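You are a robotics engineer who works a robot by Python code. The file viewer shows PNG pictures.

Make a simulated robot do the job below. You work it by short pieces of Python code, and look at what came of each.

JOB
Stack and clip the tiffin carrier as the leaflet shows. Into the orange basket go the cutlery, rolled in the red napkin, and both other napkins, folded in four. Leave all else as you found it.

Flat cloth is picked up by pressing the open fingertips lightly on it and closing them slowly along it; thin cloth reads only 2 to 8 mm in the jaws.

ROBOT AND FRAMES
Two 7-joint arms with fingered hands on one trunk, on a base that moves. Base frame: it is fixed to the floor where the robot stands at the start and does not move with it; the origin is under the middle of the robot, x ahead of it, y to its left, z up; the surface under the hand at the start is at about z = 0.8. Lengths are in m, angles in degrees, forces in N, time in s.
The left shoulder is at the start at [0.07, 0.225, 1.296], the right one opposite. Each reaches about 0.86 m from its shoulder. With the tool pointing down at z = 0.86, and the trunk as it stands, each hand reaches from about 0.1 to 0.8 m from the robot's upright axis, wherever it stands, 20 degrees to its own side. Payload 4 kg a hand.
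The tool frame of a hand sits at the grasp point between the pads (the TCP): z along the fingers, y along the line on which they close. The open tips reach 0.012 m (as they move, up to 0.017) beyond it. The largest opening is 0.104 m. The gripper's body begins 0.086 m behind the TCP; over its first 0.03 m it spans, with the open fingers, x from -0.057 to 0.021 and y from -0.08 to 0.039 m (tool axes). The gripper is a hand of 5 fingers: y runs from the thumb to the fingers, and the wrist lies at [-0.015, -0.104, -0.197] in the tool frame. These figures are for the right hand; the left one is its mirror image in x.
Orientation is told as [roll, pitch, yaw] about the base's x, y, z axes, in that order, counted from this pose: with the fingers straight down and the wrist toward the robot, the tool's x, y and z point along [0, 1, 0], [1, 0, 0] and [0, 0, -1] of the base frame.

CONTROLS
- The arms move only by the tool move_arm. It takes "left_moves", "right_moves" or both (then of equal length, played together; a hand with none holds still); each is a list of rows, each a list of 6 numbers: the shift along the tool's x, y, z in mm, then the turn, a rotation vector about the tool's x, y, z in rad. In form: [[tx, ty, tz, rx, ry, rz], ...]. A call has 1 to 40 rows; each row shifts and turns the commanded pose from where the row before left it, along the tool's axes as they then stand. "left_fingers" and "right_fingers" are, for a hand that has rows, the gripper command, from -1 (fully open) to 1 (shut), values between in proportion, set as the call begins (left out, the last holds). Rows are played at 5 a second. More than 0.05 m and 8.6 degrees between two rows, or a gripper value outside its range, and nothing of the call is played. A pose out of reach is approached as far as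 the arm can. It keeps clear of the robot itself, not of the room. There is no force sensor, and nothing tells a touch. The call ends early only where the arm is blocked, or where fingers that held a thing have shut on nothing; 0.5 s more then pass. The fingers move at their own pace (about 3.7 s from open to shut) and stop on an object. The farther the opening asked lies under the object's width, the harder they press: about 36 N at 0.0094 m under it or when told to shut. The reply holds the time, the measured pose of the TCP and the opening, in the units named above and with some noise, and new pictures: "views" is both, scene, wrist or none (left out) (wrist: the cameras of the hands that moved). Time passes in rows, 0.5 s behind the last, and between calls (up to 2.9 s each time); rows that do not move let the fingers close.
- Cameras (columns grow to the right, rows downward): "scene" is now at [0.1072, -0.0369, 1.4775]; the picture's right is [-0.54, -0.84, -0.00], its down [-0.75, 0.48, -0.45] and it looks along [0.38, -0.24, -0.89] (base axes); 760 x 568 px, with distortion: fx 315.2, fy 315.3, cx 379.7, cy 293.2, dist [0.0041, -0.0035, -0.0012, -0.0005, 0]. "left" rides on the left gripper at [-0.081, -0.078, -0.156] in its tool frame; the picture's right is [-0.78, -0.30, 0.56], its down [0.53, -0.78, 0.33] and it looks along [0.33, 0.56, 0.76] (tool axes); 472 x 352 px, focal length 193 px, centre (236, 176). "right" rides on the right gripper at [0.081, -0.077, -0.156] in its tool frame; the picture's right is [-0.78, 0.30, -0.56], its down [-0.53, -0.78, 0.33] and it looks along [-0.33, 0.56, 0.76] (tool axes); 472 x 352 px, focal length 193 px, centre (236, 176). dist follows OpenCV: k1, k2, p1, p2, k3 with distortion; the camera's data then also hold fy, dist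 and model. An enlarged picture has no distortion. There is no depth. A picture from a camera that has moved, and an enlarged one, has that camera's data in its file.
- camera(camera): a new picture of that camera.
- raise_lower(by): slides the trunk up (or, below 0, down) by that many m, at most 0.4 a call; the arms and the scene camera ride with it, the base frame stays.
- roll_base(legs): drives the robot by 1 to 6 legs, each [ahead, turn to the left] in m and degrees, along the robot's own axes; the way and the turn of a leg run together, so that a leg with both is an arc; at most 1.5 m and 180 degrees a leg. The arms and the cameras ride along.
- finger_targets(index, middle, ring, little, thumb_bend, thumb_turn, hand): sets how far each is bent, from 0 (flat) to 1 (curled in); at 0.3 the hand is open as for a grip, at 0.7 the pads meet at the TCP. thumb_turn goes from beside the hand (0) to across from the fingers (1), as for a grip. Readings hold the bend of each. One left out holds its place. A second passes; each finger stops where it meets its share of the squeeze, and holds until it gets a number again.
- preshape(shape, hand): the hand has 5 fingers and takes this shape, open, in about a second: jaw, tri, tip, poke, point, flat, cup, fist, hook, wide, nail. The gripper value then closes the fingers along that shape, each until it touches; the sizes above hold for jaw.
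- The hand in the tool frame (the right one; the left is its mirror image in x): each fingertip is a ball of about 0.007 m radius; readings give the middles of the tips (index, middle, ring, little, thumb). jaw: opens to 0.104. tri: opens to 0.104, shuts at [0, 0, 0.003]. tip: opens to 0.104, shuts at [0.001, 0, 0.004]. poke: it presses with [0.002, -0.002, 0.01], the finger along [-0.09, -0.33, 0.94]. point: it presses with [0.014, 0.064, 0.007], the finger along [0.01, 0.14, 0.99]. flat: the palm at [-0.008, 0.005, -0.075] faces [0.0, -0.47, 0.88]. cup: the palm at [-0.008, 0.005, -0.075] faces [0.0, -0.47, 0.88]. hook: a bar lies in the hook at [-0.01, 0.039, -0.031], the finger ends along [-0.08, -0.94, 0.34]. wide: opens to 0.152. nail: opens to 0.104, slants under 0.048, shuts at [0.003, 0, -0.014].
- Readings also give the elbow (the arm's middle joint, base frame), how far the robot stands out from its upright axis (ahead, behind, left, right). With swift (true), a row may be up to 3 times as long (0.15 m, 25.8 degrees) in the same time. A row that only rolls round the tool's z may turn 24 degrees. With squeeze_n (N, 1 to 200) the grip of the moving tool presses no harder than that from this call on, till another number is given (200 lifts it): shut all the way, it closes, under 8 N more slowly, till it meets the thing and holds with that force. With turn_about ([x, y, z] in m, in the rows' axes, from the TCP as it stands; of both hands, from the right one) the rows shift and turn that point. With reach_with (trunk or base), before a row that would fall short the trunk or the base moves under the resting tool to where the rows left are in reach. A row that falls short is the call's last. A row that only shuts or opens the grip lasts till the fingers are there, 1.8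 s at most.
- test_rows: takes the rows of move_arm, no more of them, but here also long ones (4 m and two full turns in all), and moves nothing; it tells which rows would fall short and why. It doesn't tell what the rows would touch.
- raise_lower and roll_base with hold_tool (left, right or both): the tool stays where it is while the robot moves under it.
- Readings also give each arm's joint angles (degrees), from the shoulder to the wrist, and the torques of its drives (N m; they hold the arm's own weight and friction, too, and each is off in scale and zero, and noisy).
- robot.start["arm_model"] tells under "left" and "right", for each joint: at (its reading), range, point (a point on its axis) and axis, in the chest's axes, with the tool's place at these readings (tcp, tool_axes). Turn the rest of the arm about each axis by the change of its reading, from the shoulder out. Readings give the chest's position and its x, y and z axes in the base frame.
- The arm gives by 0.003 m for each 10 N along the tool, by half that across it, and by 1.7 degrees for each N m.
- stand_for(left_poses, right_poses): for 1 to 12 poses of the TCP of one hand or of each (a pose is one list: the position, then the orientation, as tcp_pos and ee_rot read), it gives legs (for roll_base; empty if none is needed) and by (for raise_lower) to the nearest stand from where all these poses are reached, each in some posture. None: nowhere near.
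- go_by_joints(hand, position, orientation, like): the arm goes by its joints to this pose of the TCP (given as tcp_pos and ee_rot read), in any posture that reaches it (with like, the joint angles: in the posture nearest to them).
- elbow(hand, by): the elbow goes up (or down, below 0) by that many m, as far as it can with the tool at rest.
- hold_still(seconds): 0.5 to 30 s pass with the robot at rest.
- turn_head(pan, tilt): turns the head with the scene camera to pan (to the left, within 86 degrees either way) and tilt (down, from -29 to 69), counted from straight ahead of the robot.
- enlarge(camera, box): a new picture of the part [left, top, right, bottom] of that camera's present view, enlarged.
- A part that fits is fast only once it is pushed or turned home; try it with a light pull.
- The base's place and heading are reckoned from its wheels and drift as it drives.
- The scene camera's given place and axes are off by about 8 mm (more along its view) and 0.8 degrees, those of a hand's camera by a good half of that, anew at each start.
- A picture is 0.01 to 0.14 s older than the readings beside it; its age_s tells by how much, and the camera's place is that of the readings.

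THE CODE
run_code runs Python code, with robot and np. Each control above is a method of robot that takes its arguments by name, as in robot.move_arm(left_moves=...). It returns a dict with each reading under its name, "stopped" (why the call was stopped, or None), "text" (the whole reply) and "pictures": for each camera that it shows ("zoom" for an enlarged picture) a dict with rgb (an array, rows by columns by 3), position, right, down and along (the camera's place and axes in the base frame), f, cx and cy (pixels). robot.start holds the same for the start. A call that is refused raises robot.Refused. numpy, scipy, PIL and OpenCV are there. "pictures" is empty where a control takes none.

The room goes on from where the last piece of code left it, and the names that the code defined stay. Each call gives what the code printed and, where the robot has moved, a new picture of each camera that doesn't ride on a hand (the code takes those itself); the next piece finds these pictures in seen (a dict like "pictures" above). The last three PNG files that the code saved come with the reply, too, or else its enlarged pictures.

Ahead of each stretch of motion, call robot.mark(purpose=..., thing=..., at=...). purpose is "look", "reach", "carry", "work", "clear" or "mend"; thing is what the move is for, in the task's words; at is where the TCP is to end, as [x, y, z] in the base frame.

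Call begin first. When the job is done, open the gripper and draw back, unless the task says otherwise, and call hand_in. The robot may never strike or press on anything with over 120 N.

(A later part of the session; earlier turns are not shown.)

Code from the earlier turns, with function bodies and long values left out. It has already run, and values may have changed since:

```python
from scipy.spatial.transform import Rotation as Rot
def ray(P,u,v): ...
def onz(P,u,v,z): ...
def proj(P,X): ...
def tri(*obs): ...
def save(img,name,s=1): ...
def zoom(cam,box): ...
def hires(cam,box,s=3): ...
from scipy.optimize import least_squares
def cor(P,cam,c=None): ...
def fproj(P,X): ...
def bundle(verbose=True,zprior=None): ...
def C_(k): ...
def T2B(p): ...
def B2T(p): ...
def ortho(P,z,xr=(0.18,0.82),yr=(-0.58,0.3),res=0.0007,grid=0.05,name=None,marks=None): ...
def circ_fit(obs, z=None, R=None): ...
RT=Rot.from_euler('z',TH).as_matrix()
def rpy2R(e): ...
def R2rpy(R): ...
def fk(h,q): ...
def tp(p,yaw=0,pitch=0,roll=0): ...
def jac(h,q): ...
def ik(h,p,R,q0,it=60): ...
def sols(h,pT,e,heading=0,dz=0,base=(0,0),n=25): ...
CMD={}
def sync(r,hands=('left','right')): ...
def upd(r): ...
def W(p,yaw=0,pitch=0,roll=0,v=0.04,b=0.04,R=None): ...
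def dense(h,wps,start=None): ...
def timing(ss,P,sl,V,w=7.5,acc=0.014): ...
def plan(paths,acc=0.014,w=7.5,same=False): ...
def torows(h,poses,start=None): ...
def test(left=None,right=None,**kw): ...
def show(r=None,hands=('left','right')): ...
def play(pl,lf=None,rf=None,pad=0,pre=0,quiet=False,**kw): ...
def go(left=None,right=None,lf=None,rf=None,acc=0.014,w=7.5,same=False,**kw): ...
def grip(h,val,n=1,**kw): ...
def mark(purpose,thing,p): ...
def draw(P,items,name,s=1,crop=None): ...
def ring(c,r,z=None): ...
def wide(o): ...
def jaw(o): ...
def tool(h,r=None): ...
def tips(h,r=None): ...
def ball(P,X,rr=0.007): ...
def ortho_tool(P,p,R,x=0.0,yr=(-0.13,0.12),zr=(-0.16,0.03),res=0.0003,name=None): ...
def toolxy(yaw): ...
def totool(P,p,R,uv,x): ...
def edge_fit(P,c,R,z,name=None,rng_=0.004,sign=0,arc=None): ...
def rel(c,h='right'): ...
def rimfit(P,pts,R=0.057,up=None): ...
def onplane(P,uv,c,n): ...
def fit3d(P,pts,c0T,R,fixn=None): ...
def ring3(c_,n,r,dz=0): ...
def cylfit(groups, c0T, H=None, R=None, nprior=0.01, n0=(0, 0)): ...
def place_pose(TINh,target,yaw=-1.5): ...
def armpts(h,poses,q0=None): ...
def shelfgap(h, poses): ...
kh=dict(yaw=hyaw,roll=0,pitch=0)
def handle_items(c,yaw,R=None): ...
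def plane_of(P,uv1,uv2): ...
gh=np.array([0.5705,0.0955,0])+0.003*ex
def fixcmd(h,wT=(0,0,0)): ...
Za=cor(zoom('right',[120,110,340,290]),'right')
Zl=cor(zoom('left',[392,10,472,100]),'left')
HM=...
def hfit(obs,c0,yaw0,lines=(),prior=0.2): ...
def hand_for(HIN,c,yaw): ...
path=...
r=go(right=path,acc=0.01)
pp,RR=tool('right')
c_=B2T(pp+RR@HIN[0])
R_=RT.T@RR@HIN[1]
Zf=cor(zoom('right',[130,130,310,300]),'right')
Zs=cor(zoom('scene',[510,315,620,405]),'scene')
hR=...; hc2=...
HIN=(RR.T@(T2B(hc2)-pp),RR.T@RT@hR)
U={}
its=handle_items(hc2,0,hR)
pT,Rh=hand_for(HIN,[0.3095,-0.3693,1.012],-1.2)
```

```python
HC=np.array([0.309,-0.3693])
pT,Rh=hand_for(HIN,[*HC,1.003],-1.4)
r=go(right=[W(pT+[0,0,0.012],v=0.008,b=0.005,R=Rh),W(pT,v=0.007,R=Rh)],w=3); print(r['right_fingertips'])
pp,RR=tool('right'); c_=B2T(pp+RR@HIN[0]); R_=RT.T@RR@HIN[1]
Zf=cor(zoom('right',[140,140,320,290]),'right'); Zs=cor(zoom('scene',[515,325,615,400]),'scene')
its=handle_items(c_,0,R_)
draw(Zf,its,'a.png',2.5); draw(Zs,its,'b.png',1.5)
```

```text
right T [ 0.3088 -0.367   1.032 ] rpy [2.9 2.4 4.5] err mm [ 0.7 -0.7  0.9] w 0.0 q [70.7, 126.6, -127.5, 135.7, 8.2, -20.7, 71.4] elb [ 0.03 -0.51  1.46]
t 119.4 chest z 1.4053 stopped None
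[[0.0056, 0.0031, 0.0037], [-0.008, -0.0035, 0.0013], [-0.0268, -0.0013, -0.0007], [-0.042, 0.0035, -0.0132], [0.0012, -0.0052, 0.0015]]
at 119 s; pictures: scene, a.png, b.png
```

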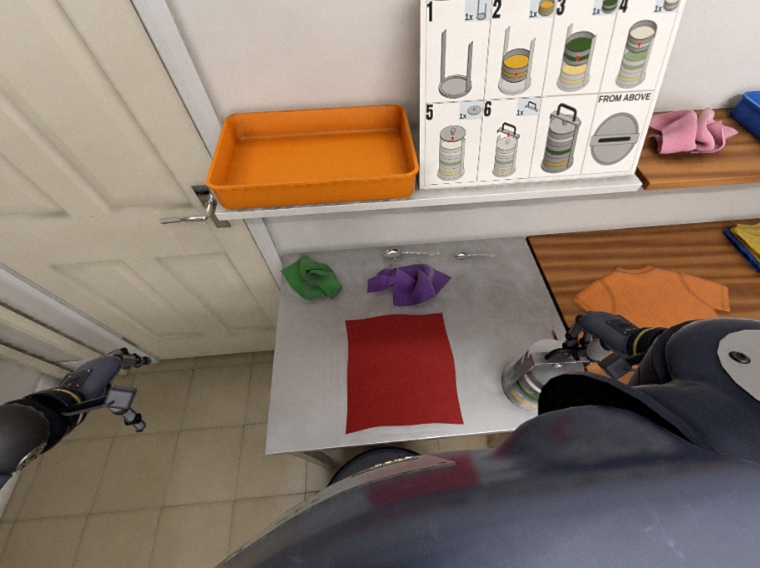

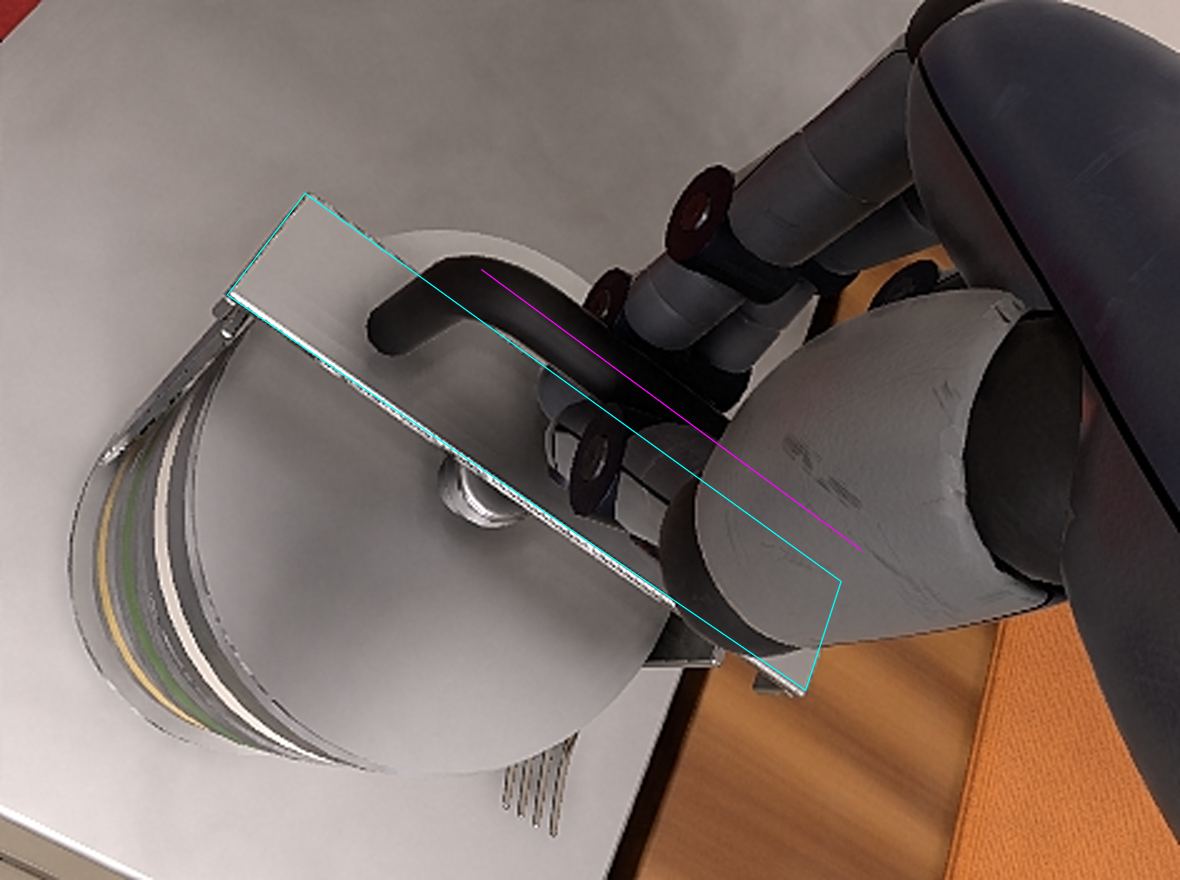

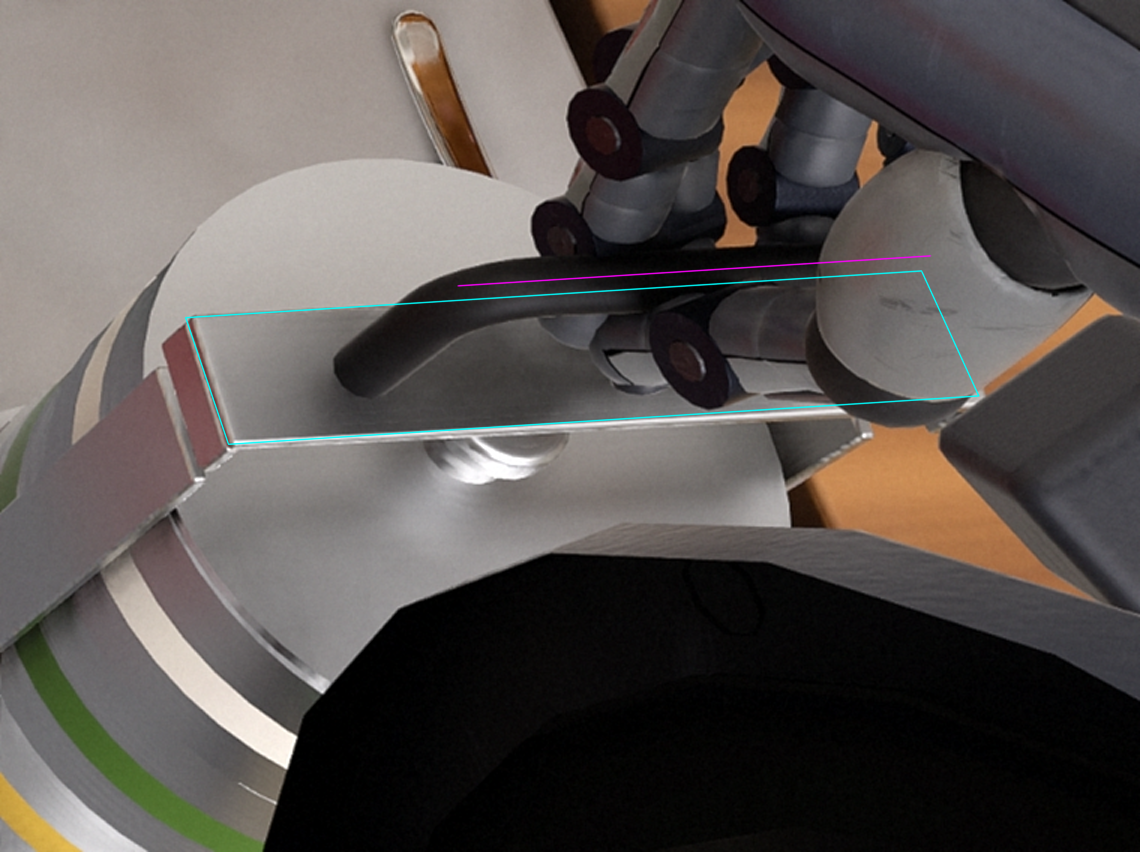

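```python
hc2,hR=hfit([(Zf,2.5,{'FL':(306,193),'NL':(230,293),'NR':(806,690),'postL':(388,330)}),(Zs,1.5,{'FL':(192,319),'NL':(233,443),'footNL':(207,471),'footFL':(165,342),'postL':(360,372),'NR':(981,394),'footNR':(932,429)})],[0.309,-0.37,1.003],-1.4,lines=[(Zs,1.5,(400,435),(800,409),HM['NL'],HM['NR'])])
print('Ln',tri((Zf,228/2.5,330/2.5),(Zs,198/1.5,480/1.5))[0]@RT,'Rn',tri((Zf,717/2.5,660/2.5),(Zs,869/1.5,435/1.5))[0]@RT)
for n,uv in dict(Lf=(163,369),Ln=(198,480),Rn=(869,435)).items(): print(n,B2T(onz(Zs,uv[0]/1.5,uv[1]/1.5,0.982)))
for n,uv in dict(Ln=(228,330),Rn=(717,660)).items(): print(n,'hand',B2T(onz(Zf,uv[0]/2.5,uv[1]/2.5,0.982)))
for n in ('NL','NR','FL','footNL','footNR'): print(n,hc2+hR@HM[n])
print('NL tri',tri((Zf,230/2.5,293/2.5),(Zs,233/1.5,443/1.5))[0]@RT,'FL tri',tri((Zf,306/2.5,193/2.5),(Zs,192/1.5,319/1.5))[0]@RT,'NR tri',tri((Zf,806/2.5,690/2.5),(Zs,981/1.5,394/1.5))[0]@RT)
Z1=zoom('right',[160,165,200,205]); save(Z1['rgb'],'a.png',2)
Z2=zoom('scene',[522,348,544,372]); save(Z2['rgb'],'b.png')
```

```text
centre [ 0.3092 -0.3702  1.0047] rpy [ 0.5796  0.7347 -1.3414] res mm 0.2952693113822792
Ln [ 0.3014 -0.3081  0.9809] Rn [ 0.2949 -0.4217  0.9931]
Lf [ 0.3211 -0.3082  0.982 ]
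Ln [ 0.3004 -0.3074  0.982 ]
Rn [ 0.2977 -0.4293  0.982 ]
Ln hand [ 0.3018 -0.308   0.982 ]
Rn hand [ 0.2988 -0.4287  0.982 ]
NL [ 0.2992 -0.3036  1.0055]
NR [ 0.2961 -0.4362  1.0042]
FL [ 0.3224 -0.3042  1.0052]
footNL [ 0.299  -0.3048  0.9915]
footNR [ 0.2959 -0.4347  0.9902]
NL tri [ 0.2995 -0.3038  1.0052] FL tri [ 0.322  -0.3042  1.0057] NR tri [ 0.2971 -0.4376  1.0021]
at 119 s; pictures: a.png, b.png
```

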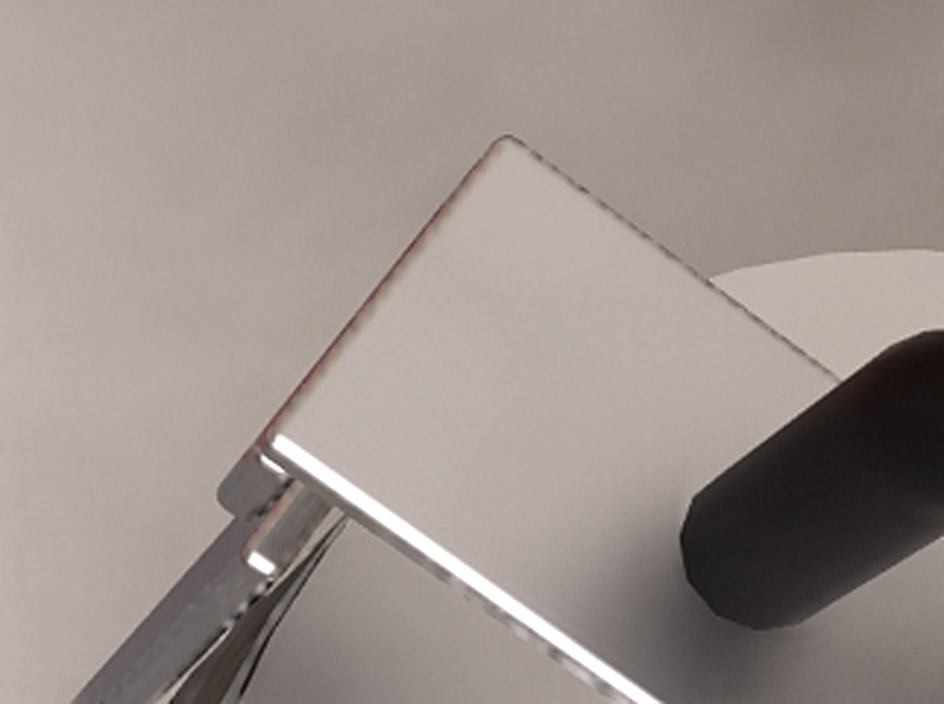

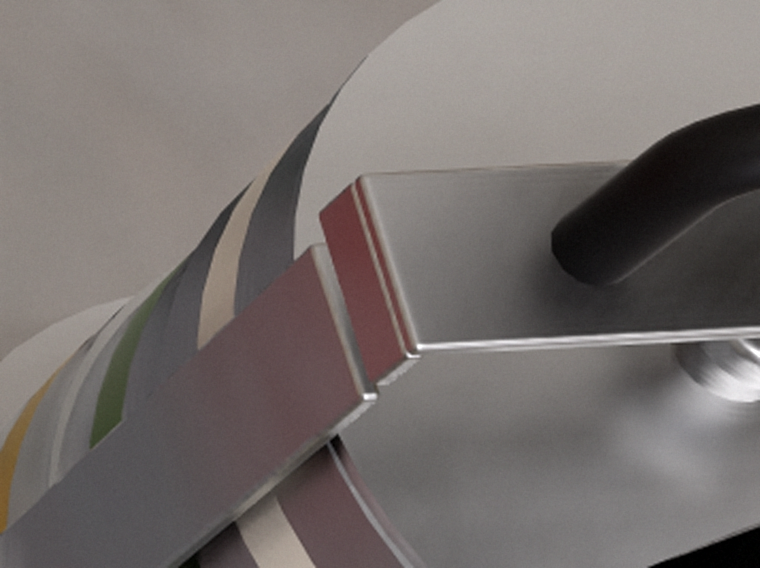

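```python
pT=pT+[0.0002,0.001,0]
r=go(right=[W(pT+[0,0,-0.005],v=0.005,b=0.002,R=Rh),W(pT+[0,0,-0.0215],v=0.005,R=Rh)]); print(r['right_fingertips'],r['right_joint torques'])
Zf=cor(zoom('right',[140,140,320,290]),'right'); Zs=cor(zoom('scene',[515,325,615,400]),'scene')
its=handle_items(np.array([*HC,0.985]),-1.4)
draw(Zf,its,'a.png',2.5); draw(Zs,its,'b.png',1.5)
```

```text
right T [ 0.3103 -0.3663  1.0109] rpy [2.8 2.4 4.5] err mm [ 2.  -1.   1.3] w 0.0 q [76.6, 125.0, -134.0, 133.0, 4.9, -21.5, 72.3] elb [ 0.03 -0.51  1.43]
t 120.7 chest z 1.4054 stopped None
[[0.0056, 0.0031, 0.0037], [-0.008, -0.0035, 0.0013], [-0.0268, -0.0013, -0.0007], [-0.042, 0.0035, -0.0132], [0.0012, -0.0052, 0.0015]] [-4.39, 2.03, 2.93, 1.98, 0.19, 0.25, -0.16]
at 121 s; pictures: scene, a.png, b.png
```

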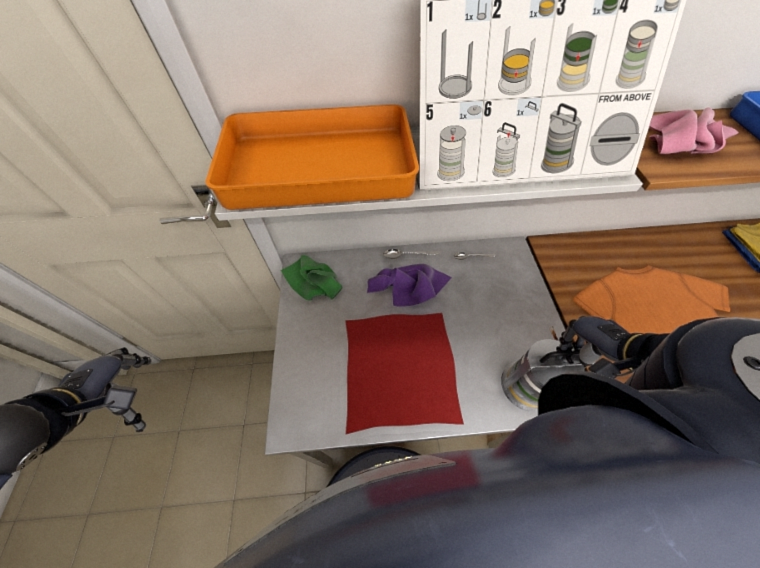

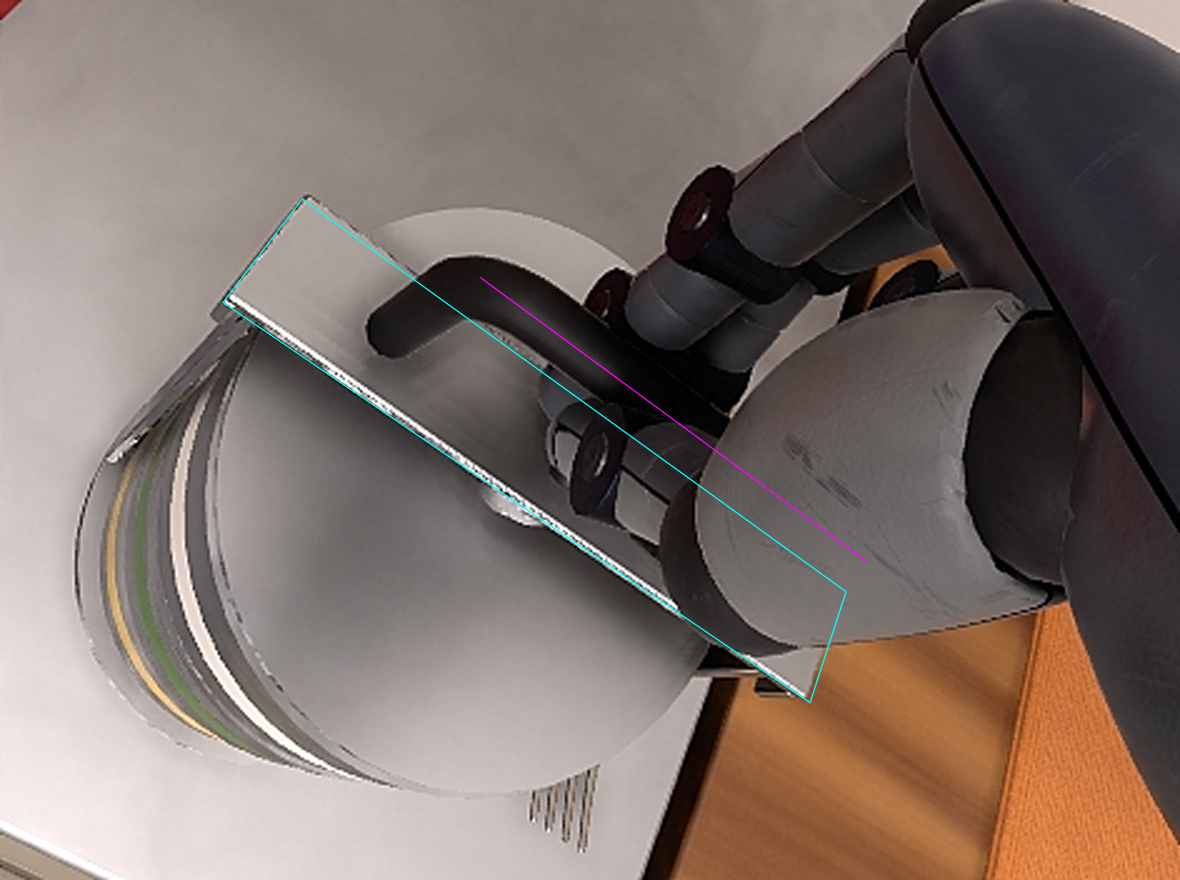

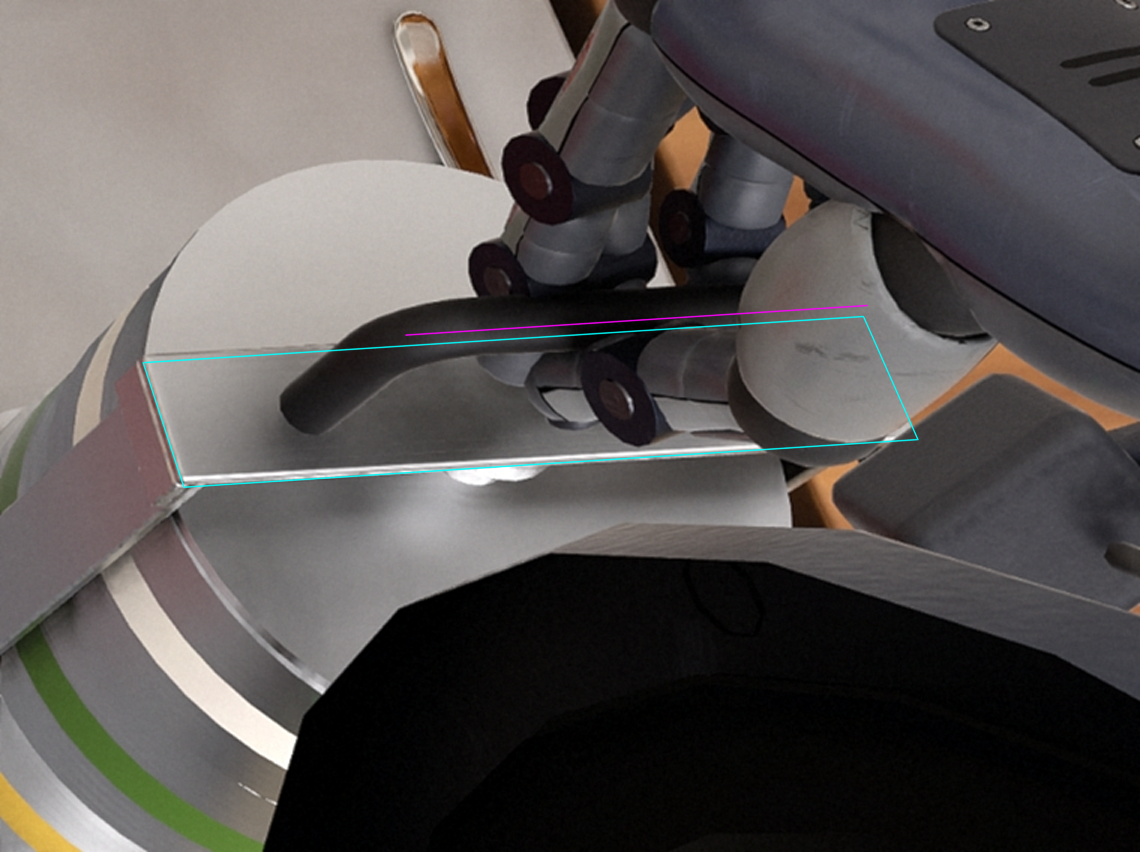

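```python
mark('work','clip handle',pT+[0,0,-0.04])
pT=pT+[-0.0014,0,0]
r=go(right=[W(pT+[0,0,-0.0225],v=0.004,b=0.0005,R=Rh),W(pT+[0,0,-0.036],v=0.004,R=Rh)]); print(r['right_fingertips'],r['right_joint torques'])
Zf=cor(zoom('right',[140,140,320,290]),'right'); Zs=cor(zoom('scene',[515,325,615,400]),'scene')
draw(Zf,its,'a.png',2.5); draw(Zs,its,'b.png',1.5)
print([B2T(t) for t in tips('right')])
```

```text
right T [ 0.3083 -0.3656  0.997 ] rpy [2.8 2.5 4.5] err mm [ 1.4 -0.3  1.9] w 0.0 q [80.5, 124.5, -138.7, 131.3, 2.7, -21.7, 72.8] elb [ 0.03 -0.52  1.42]
t 121.8 chest z 1.4053 stopped None
[[0.0073, 0.0036, 0.004], [-0.0081, -0.0019, 0.0004], [-0.0259, -0.0046, -0.0031], [-0.0424, 0.0057, -0.0116], [0.0013, -0.0032, 0.0006]] [-5.14, 1.32, 2.19, 1.32, 0.35, -0.02, -0.07]
[array([ 0.3111, -0.3579,  0.9932]), array([ 0.307 , -0.3738,  0.9963]), array([ 0.3058, -0.3919,  0.999 ]), array([ 0.3178, -0.4079,  1.0063]), array([ 0.305 , -0.3645,  0.9966])]
at 122 s; pictures: scene, a.png, b.png
```

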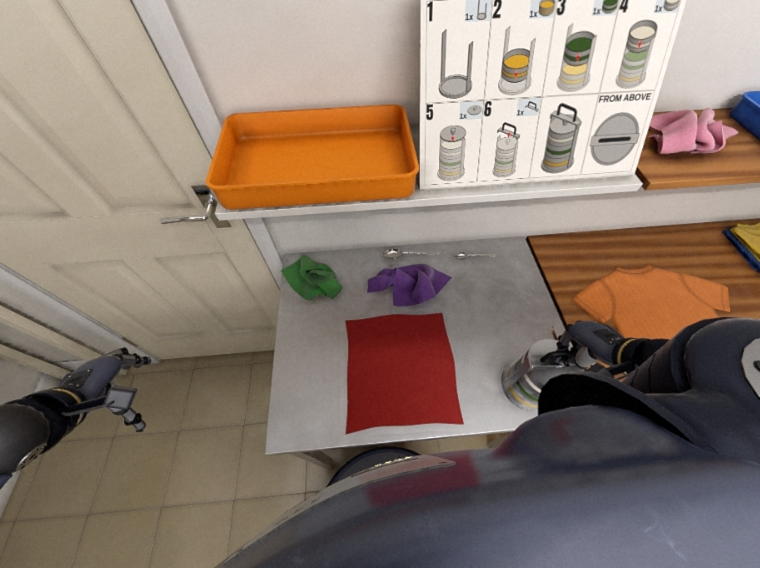

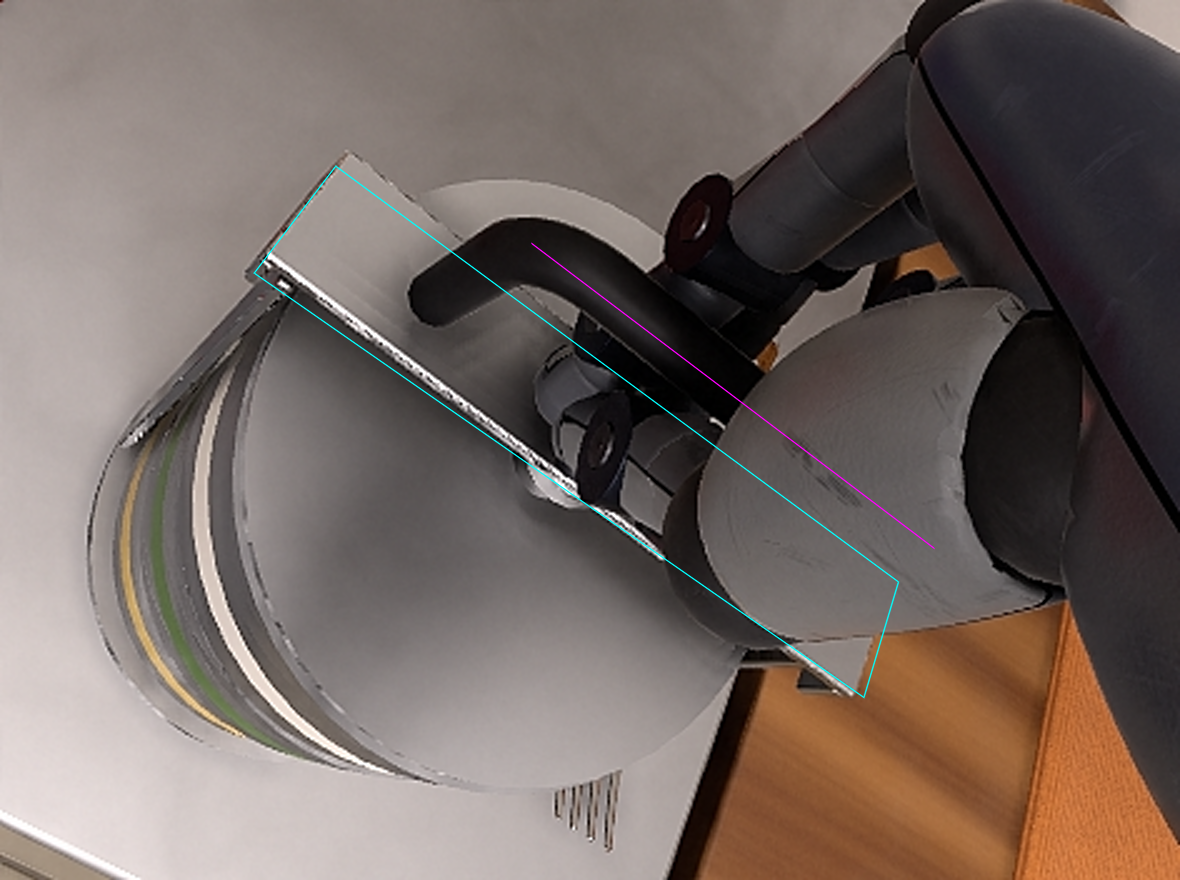

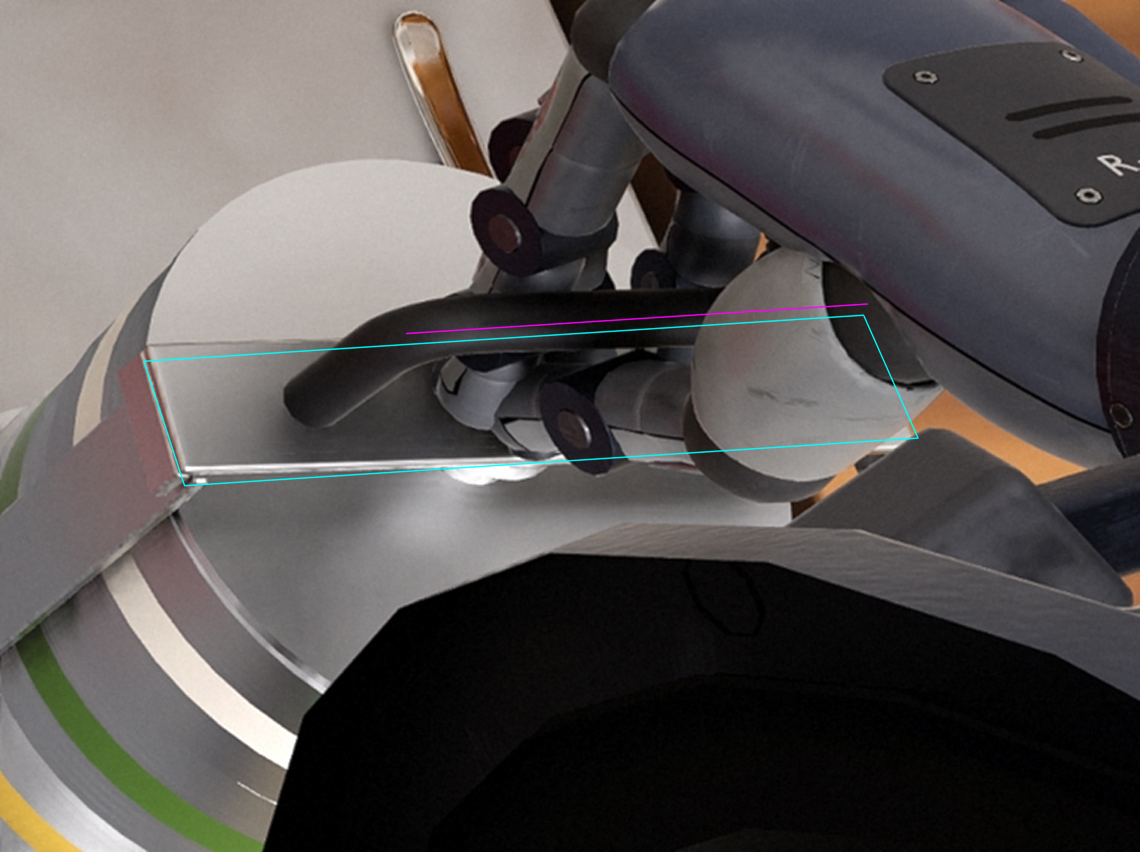

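```python
r=go(right=[W(pT+[0,0,-0.053],v=0.004,R=Rh)]); print(r['right_fingertips'],r['right_joint torques'])
Zf=cor(zoom('right',[140,140,320,290]),'right'); Zs=cor(zoom('scene',[515,325,615,400]),'scene')
draw(Zf,its,'a.png',2.5); draw(Zs,its,'b.png',1.5)
print([B2T(t) for t in tips('right')])
```

```text
STOPPED stopped in row 3 (right hand): the held thing left the tool; the commanded pose is now the measured one
right T [ 0.3096 -0.3643  0.9942] rpy [3.  2.  4.7] err mm [0. 0. 0.] w 0.0 q [81.9, 124.4, -139.8, 130.8, 2.0, -21.4, 72.9] elb [ 0.03 -0.52  1.42]
t 123.0 chest z 1.405 stopped stopped in row 3 (right hand): the held thing left the tool; the commanded pose is now the measured one
[[0.0052, 0.0007, 0.0032], [-0.009, -0.0007, 0.0019], [-0.0263, -0.0045, -0.0033], [-0.042, 0.0027, -0.013], [-0.0011, 0.0006, -0.0016]] [-3.23, 0.8, 3.44, 0.08, -0.09, -0.01, -0.2]
[array([ 0.3098, -0.3589,  0.9913]), array([ 0.3096, -0.3732,  0.9919]), array([ 0.3074, -0.391 ,  0.9963]), array([ 0.3162, -0.4065,  1.0049]), array([ 0.3104, -0.3654,  0.9957])]
at 123 s; pictures: scene, a.png, b.png
```

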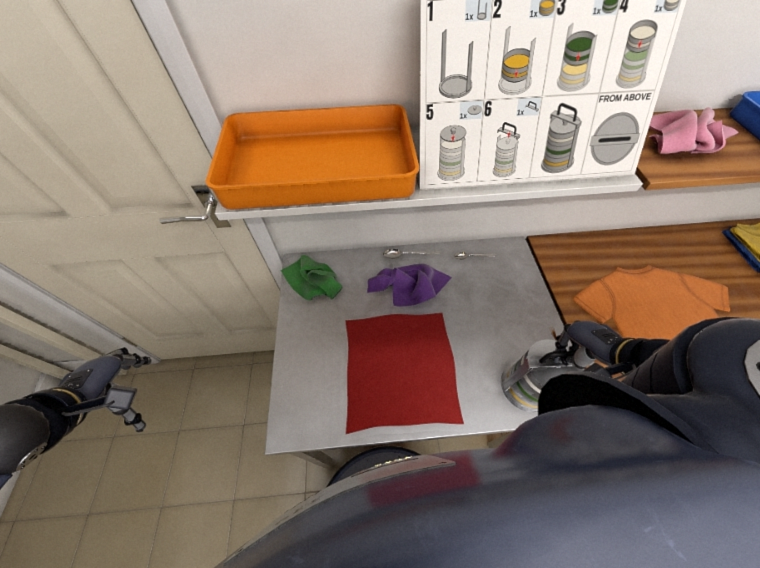

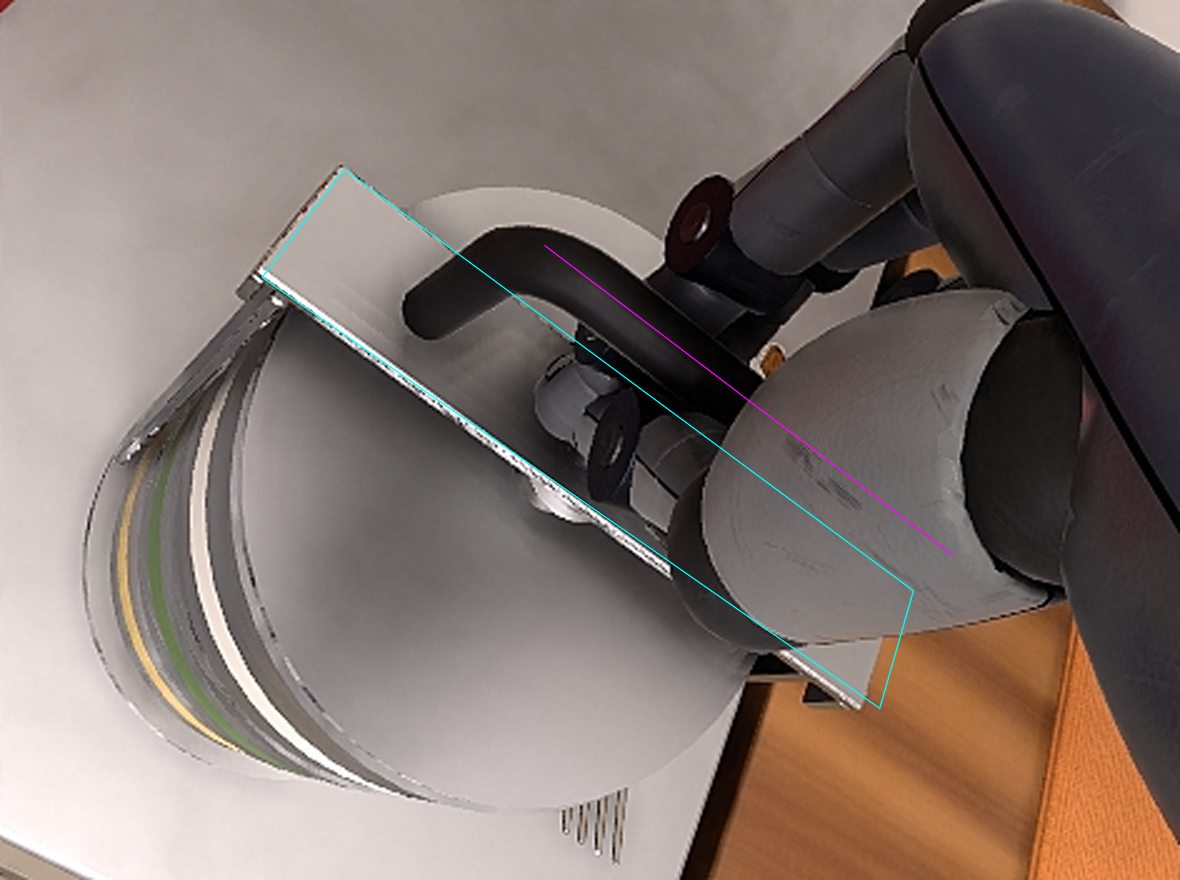

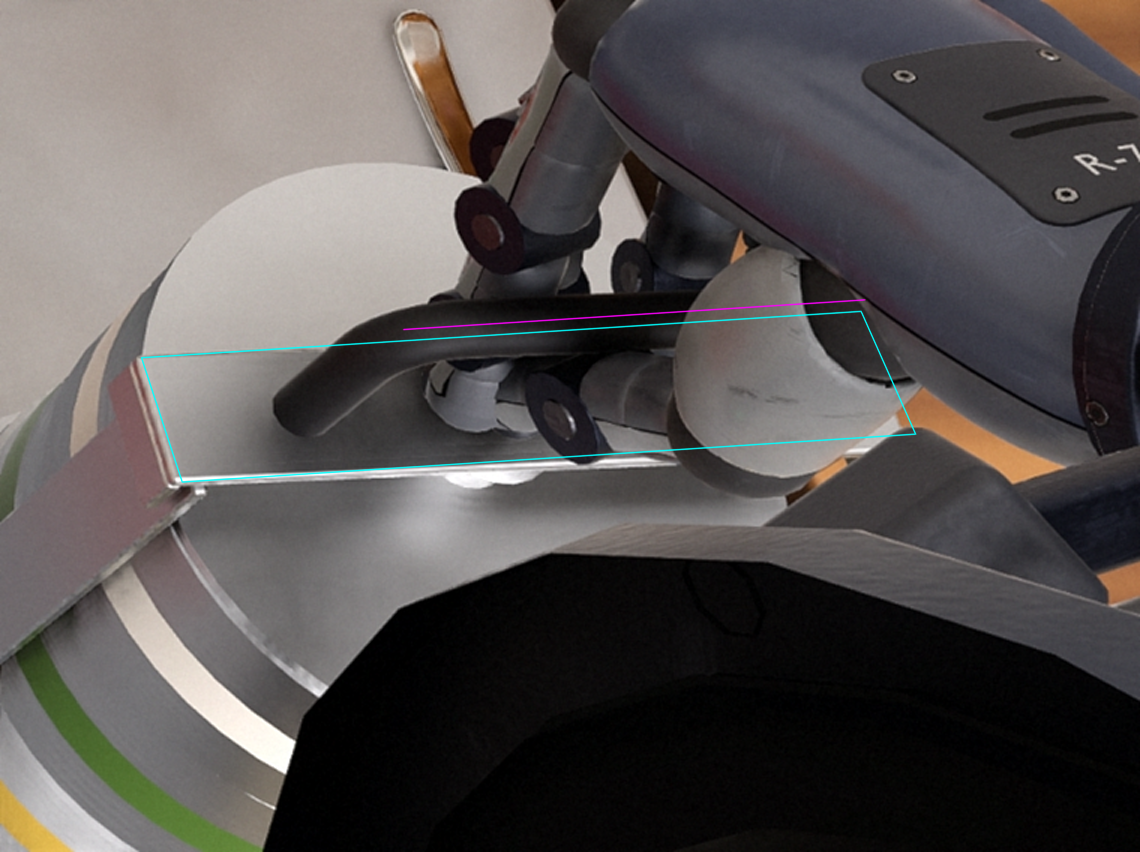

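```python
pT=B2T(CMD['right'][0]); Rh=RT.T@CMD['right'][1]
r=go(right=[W(pT+[-0.0005,0,-0.016],v=0.004,R=Rh)]); print(r['right_fingertips'],r['right_joint torques'])
Zf=cor(zoom('right',[140,140,320,290]),'right'); Zs=cor(zoom('scene',[515,325,615,400]),'scene')
draw(Zf,its,'a.png',2.5); draw(Zs,its,'b.png',1.5)
print([B2T(t) for t in tips('right')])
```

```text
right T [ 0.3119 -0.3634  0.9927] rpy [2.6 0.9 4.7] err mm [ 2.8  0.9 14.5] w 0.0 q [84.1, 124.6, -141.6, 130.0, 0.6, -21.5, 73.2] elb [ 0.03 -0.51  1.41]
t 124.5 chest z 1.4056 stopped None
[[0.0063, -0.0034, 0.0023], [-0.0107, -0.0019, 0.0024], [-0.0251, -0.0055, -0.0037], [-0.0429, 0.0018, -0.0119], [-0.0014, -0.0006, -0.0002]] [-8.25, -1.36, -6.23, -2.65, 1.08, -0.55, -0.37]
[array([ 0.308 , -0.3573,  0.9907]), array([ 0.3109, -0.3741,  0.9898]), array([ 0.3086, -0.389 ,  0.9953]), array([ 0.3174, -0.4065,  1.0026]), array([ 0.3115, -0.3648,  0.9928])]
at 125 s; pictures: scene, a.png, b.png
```

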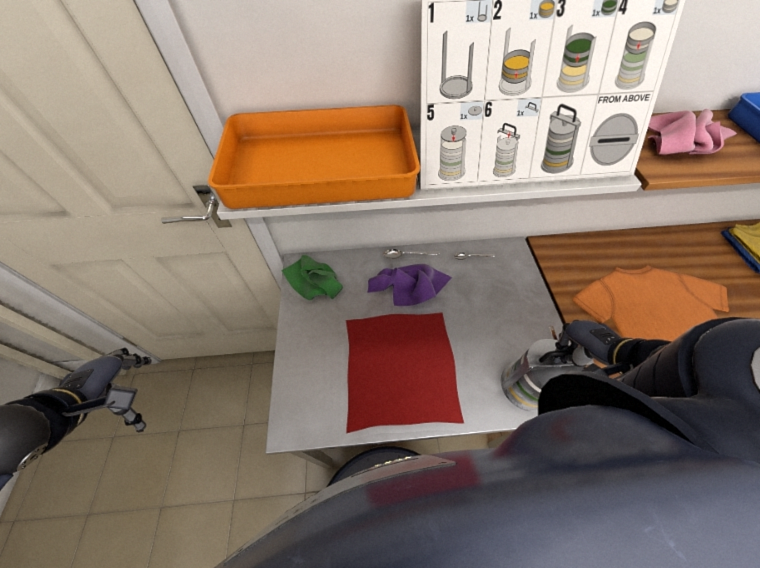

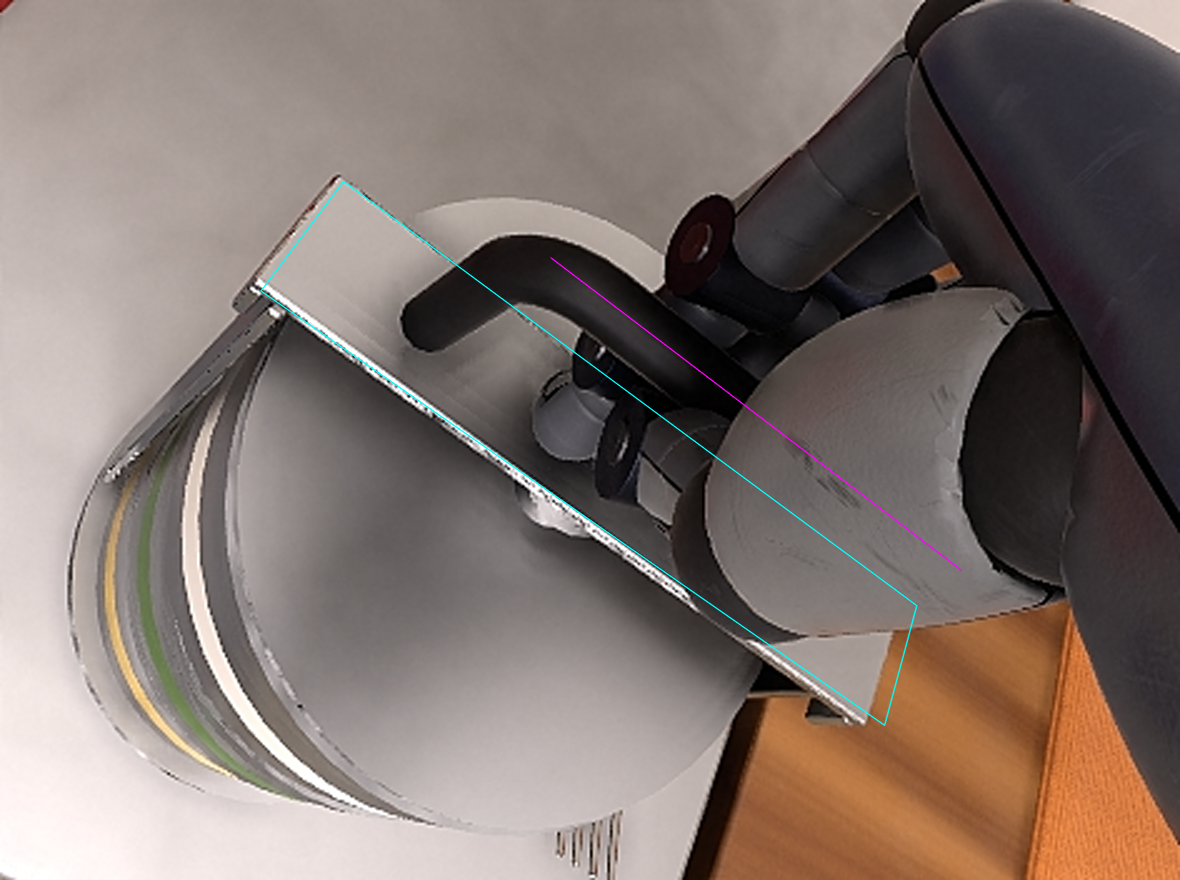

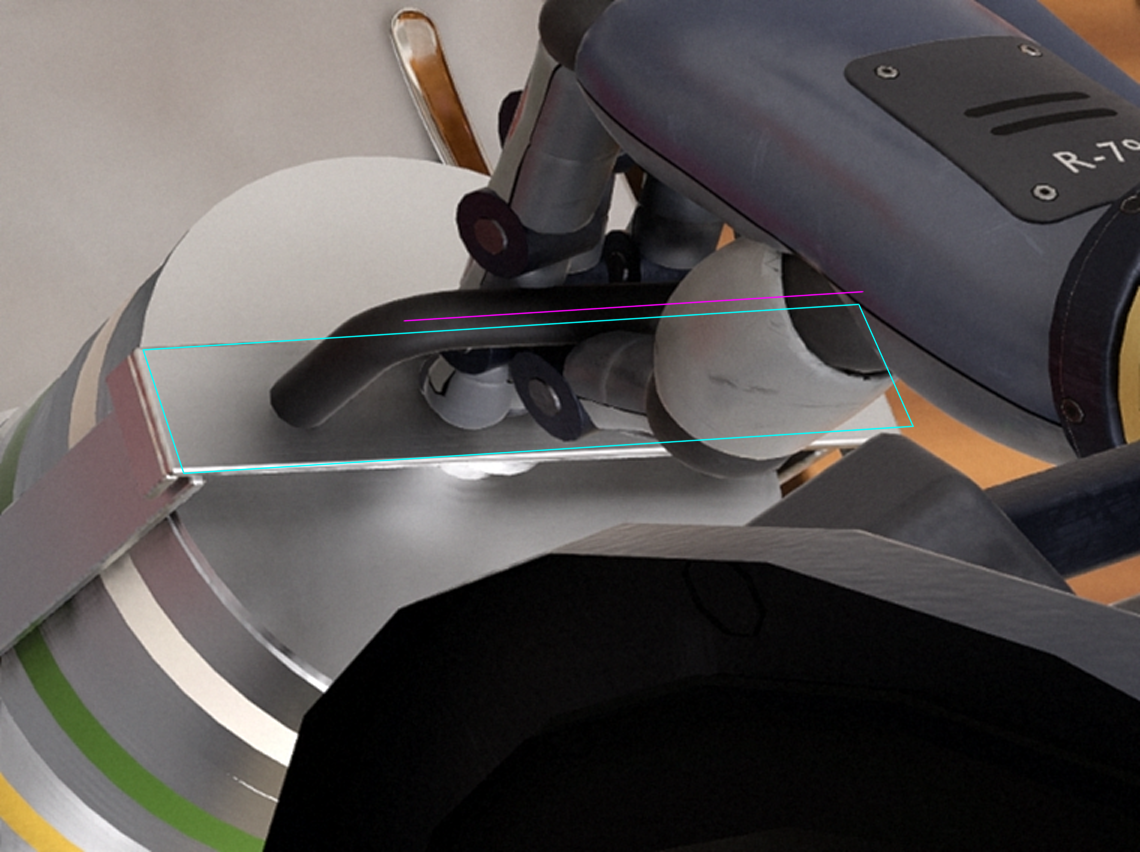

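```python
Zs0=Zs
r=go(right=[W([0.3085,-0.3655,1.0],v=0.006,b=0.002,R=Rh),W([0.3085,-0.3655,1.019],v=0.004,R=Rh)]); print(r['right_fingertips'],r['right_joint torques'])
Zf=cor(zoom('right',[140,140,320,290]),'right'); Zs=cor(zoom('scene',[515,325,615,400]),'scene')
draw(Zf,its,'a.png',2.5); draw(Zs,its,'b.png',1.5)
Zs3=cor(zoom('scene',[495,340,585,415]),'scene'); draw(Zs3,[(ring([*HC,0.810],0.0633),(0,255,0))],'c.png',1.5)
```

```text
right T [ 0.3104 -0.3673  1.0191] rpy [3.  2.2 4.7] err mm [ 1.9 -1.8  0.1] w 0.0 q [74.4, 125.8, -131.5, 134.0, 6.0, -20.7, 71.9] elb [ 0.03 -0.51  1.44]
t 126.8 chest z 1.4053 stopped None
[[0.0071, -0.001, 0.0034], [-0.0107, -0.0019, 0.0024], [-0.0251, -0.0055, -0.0037], [-0.0414, 0.0024, -0.0125], [-0.0002, 0.0006, -0.0001]] [-0.94, 3.12, 6.85, 3.68, -0.45, 0.94, 0.01]
at 129 s; pictures: scene, a.png, b.png, c.png
```

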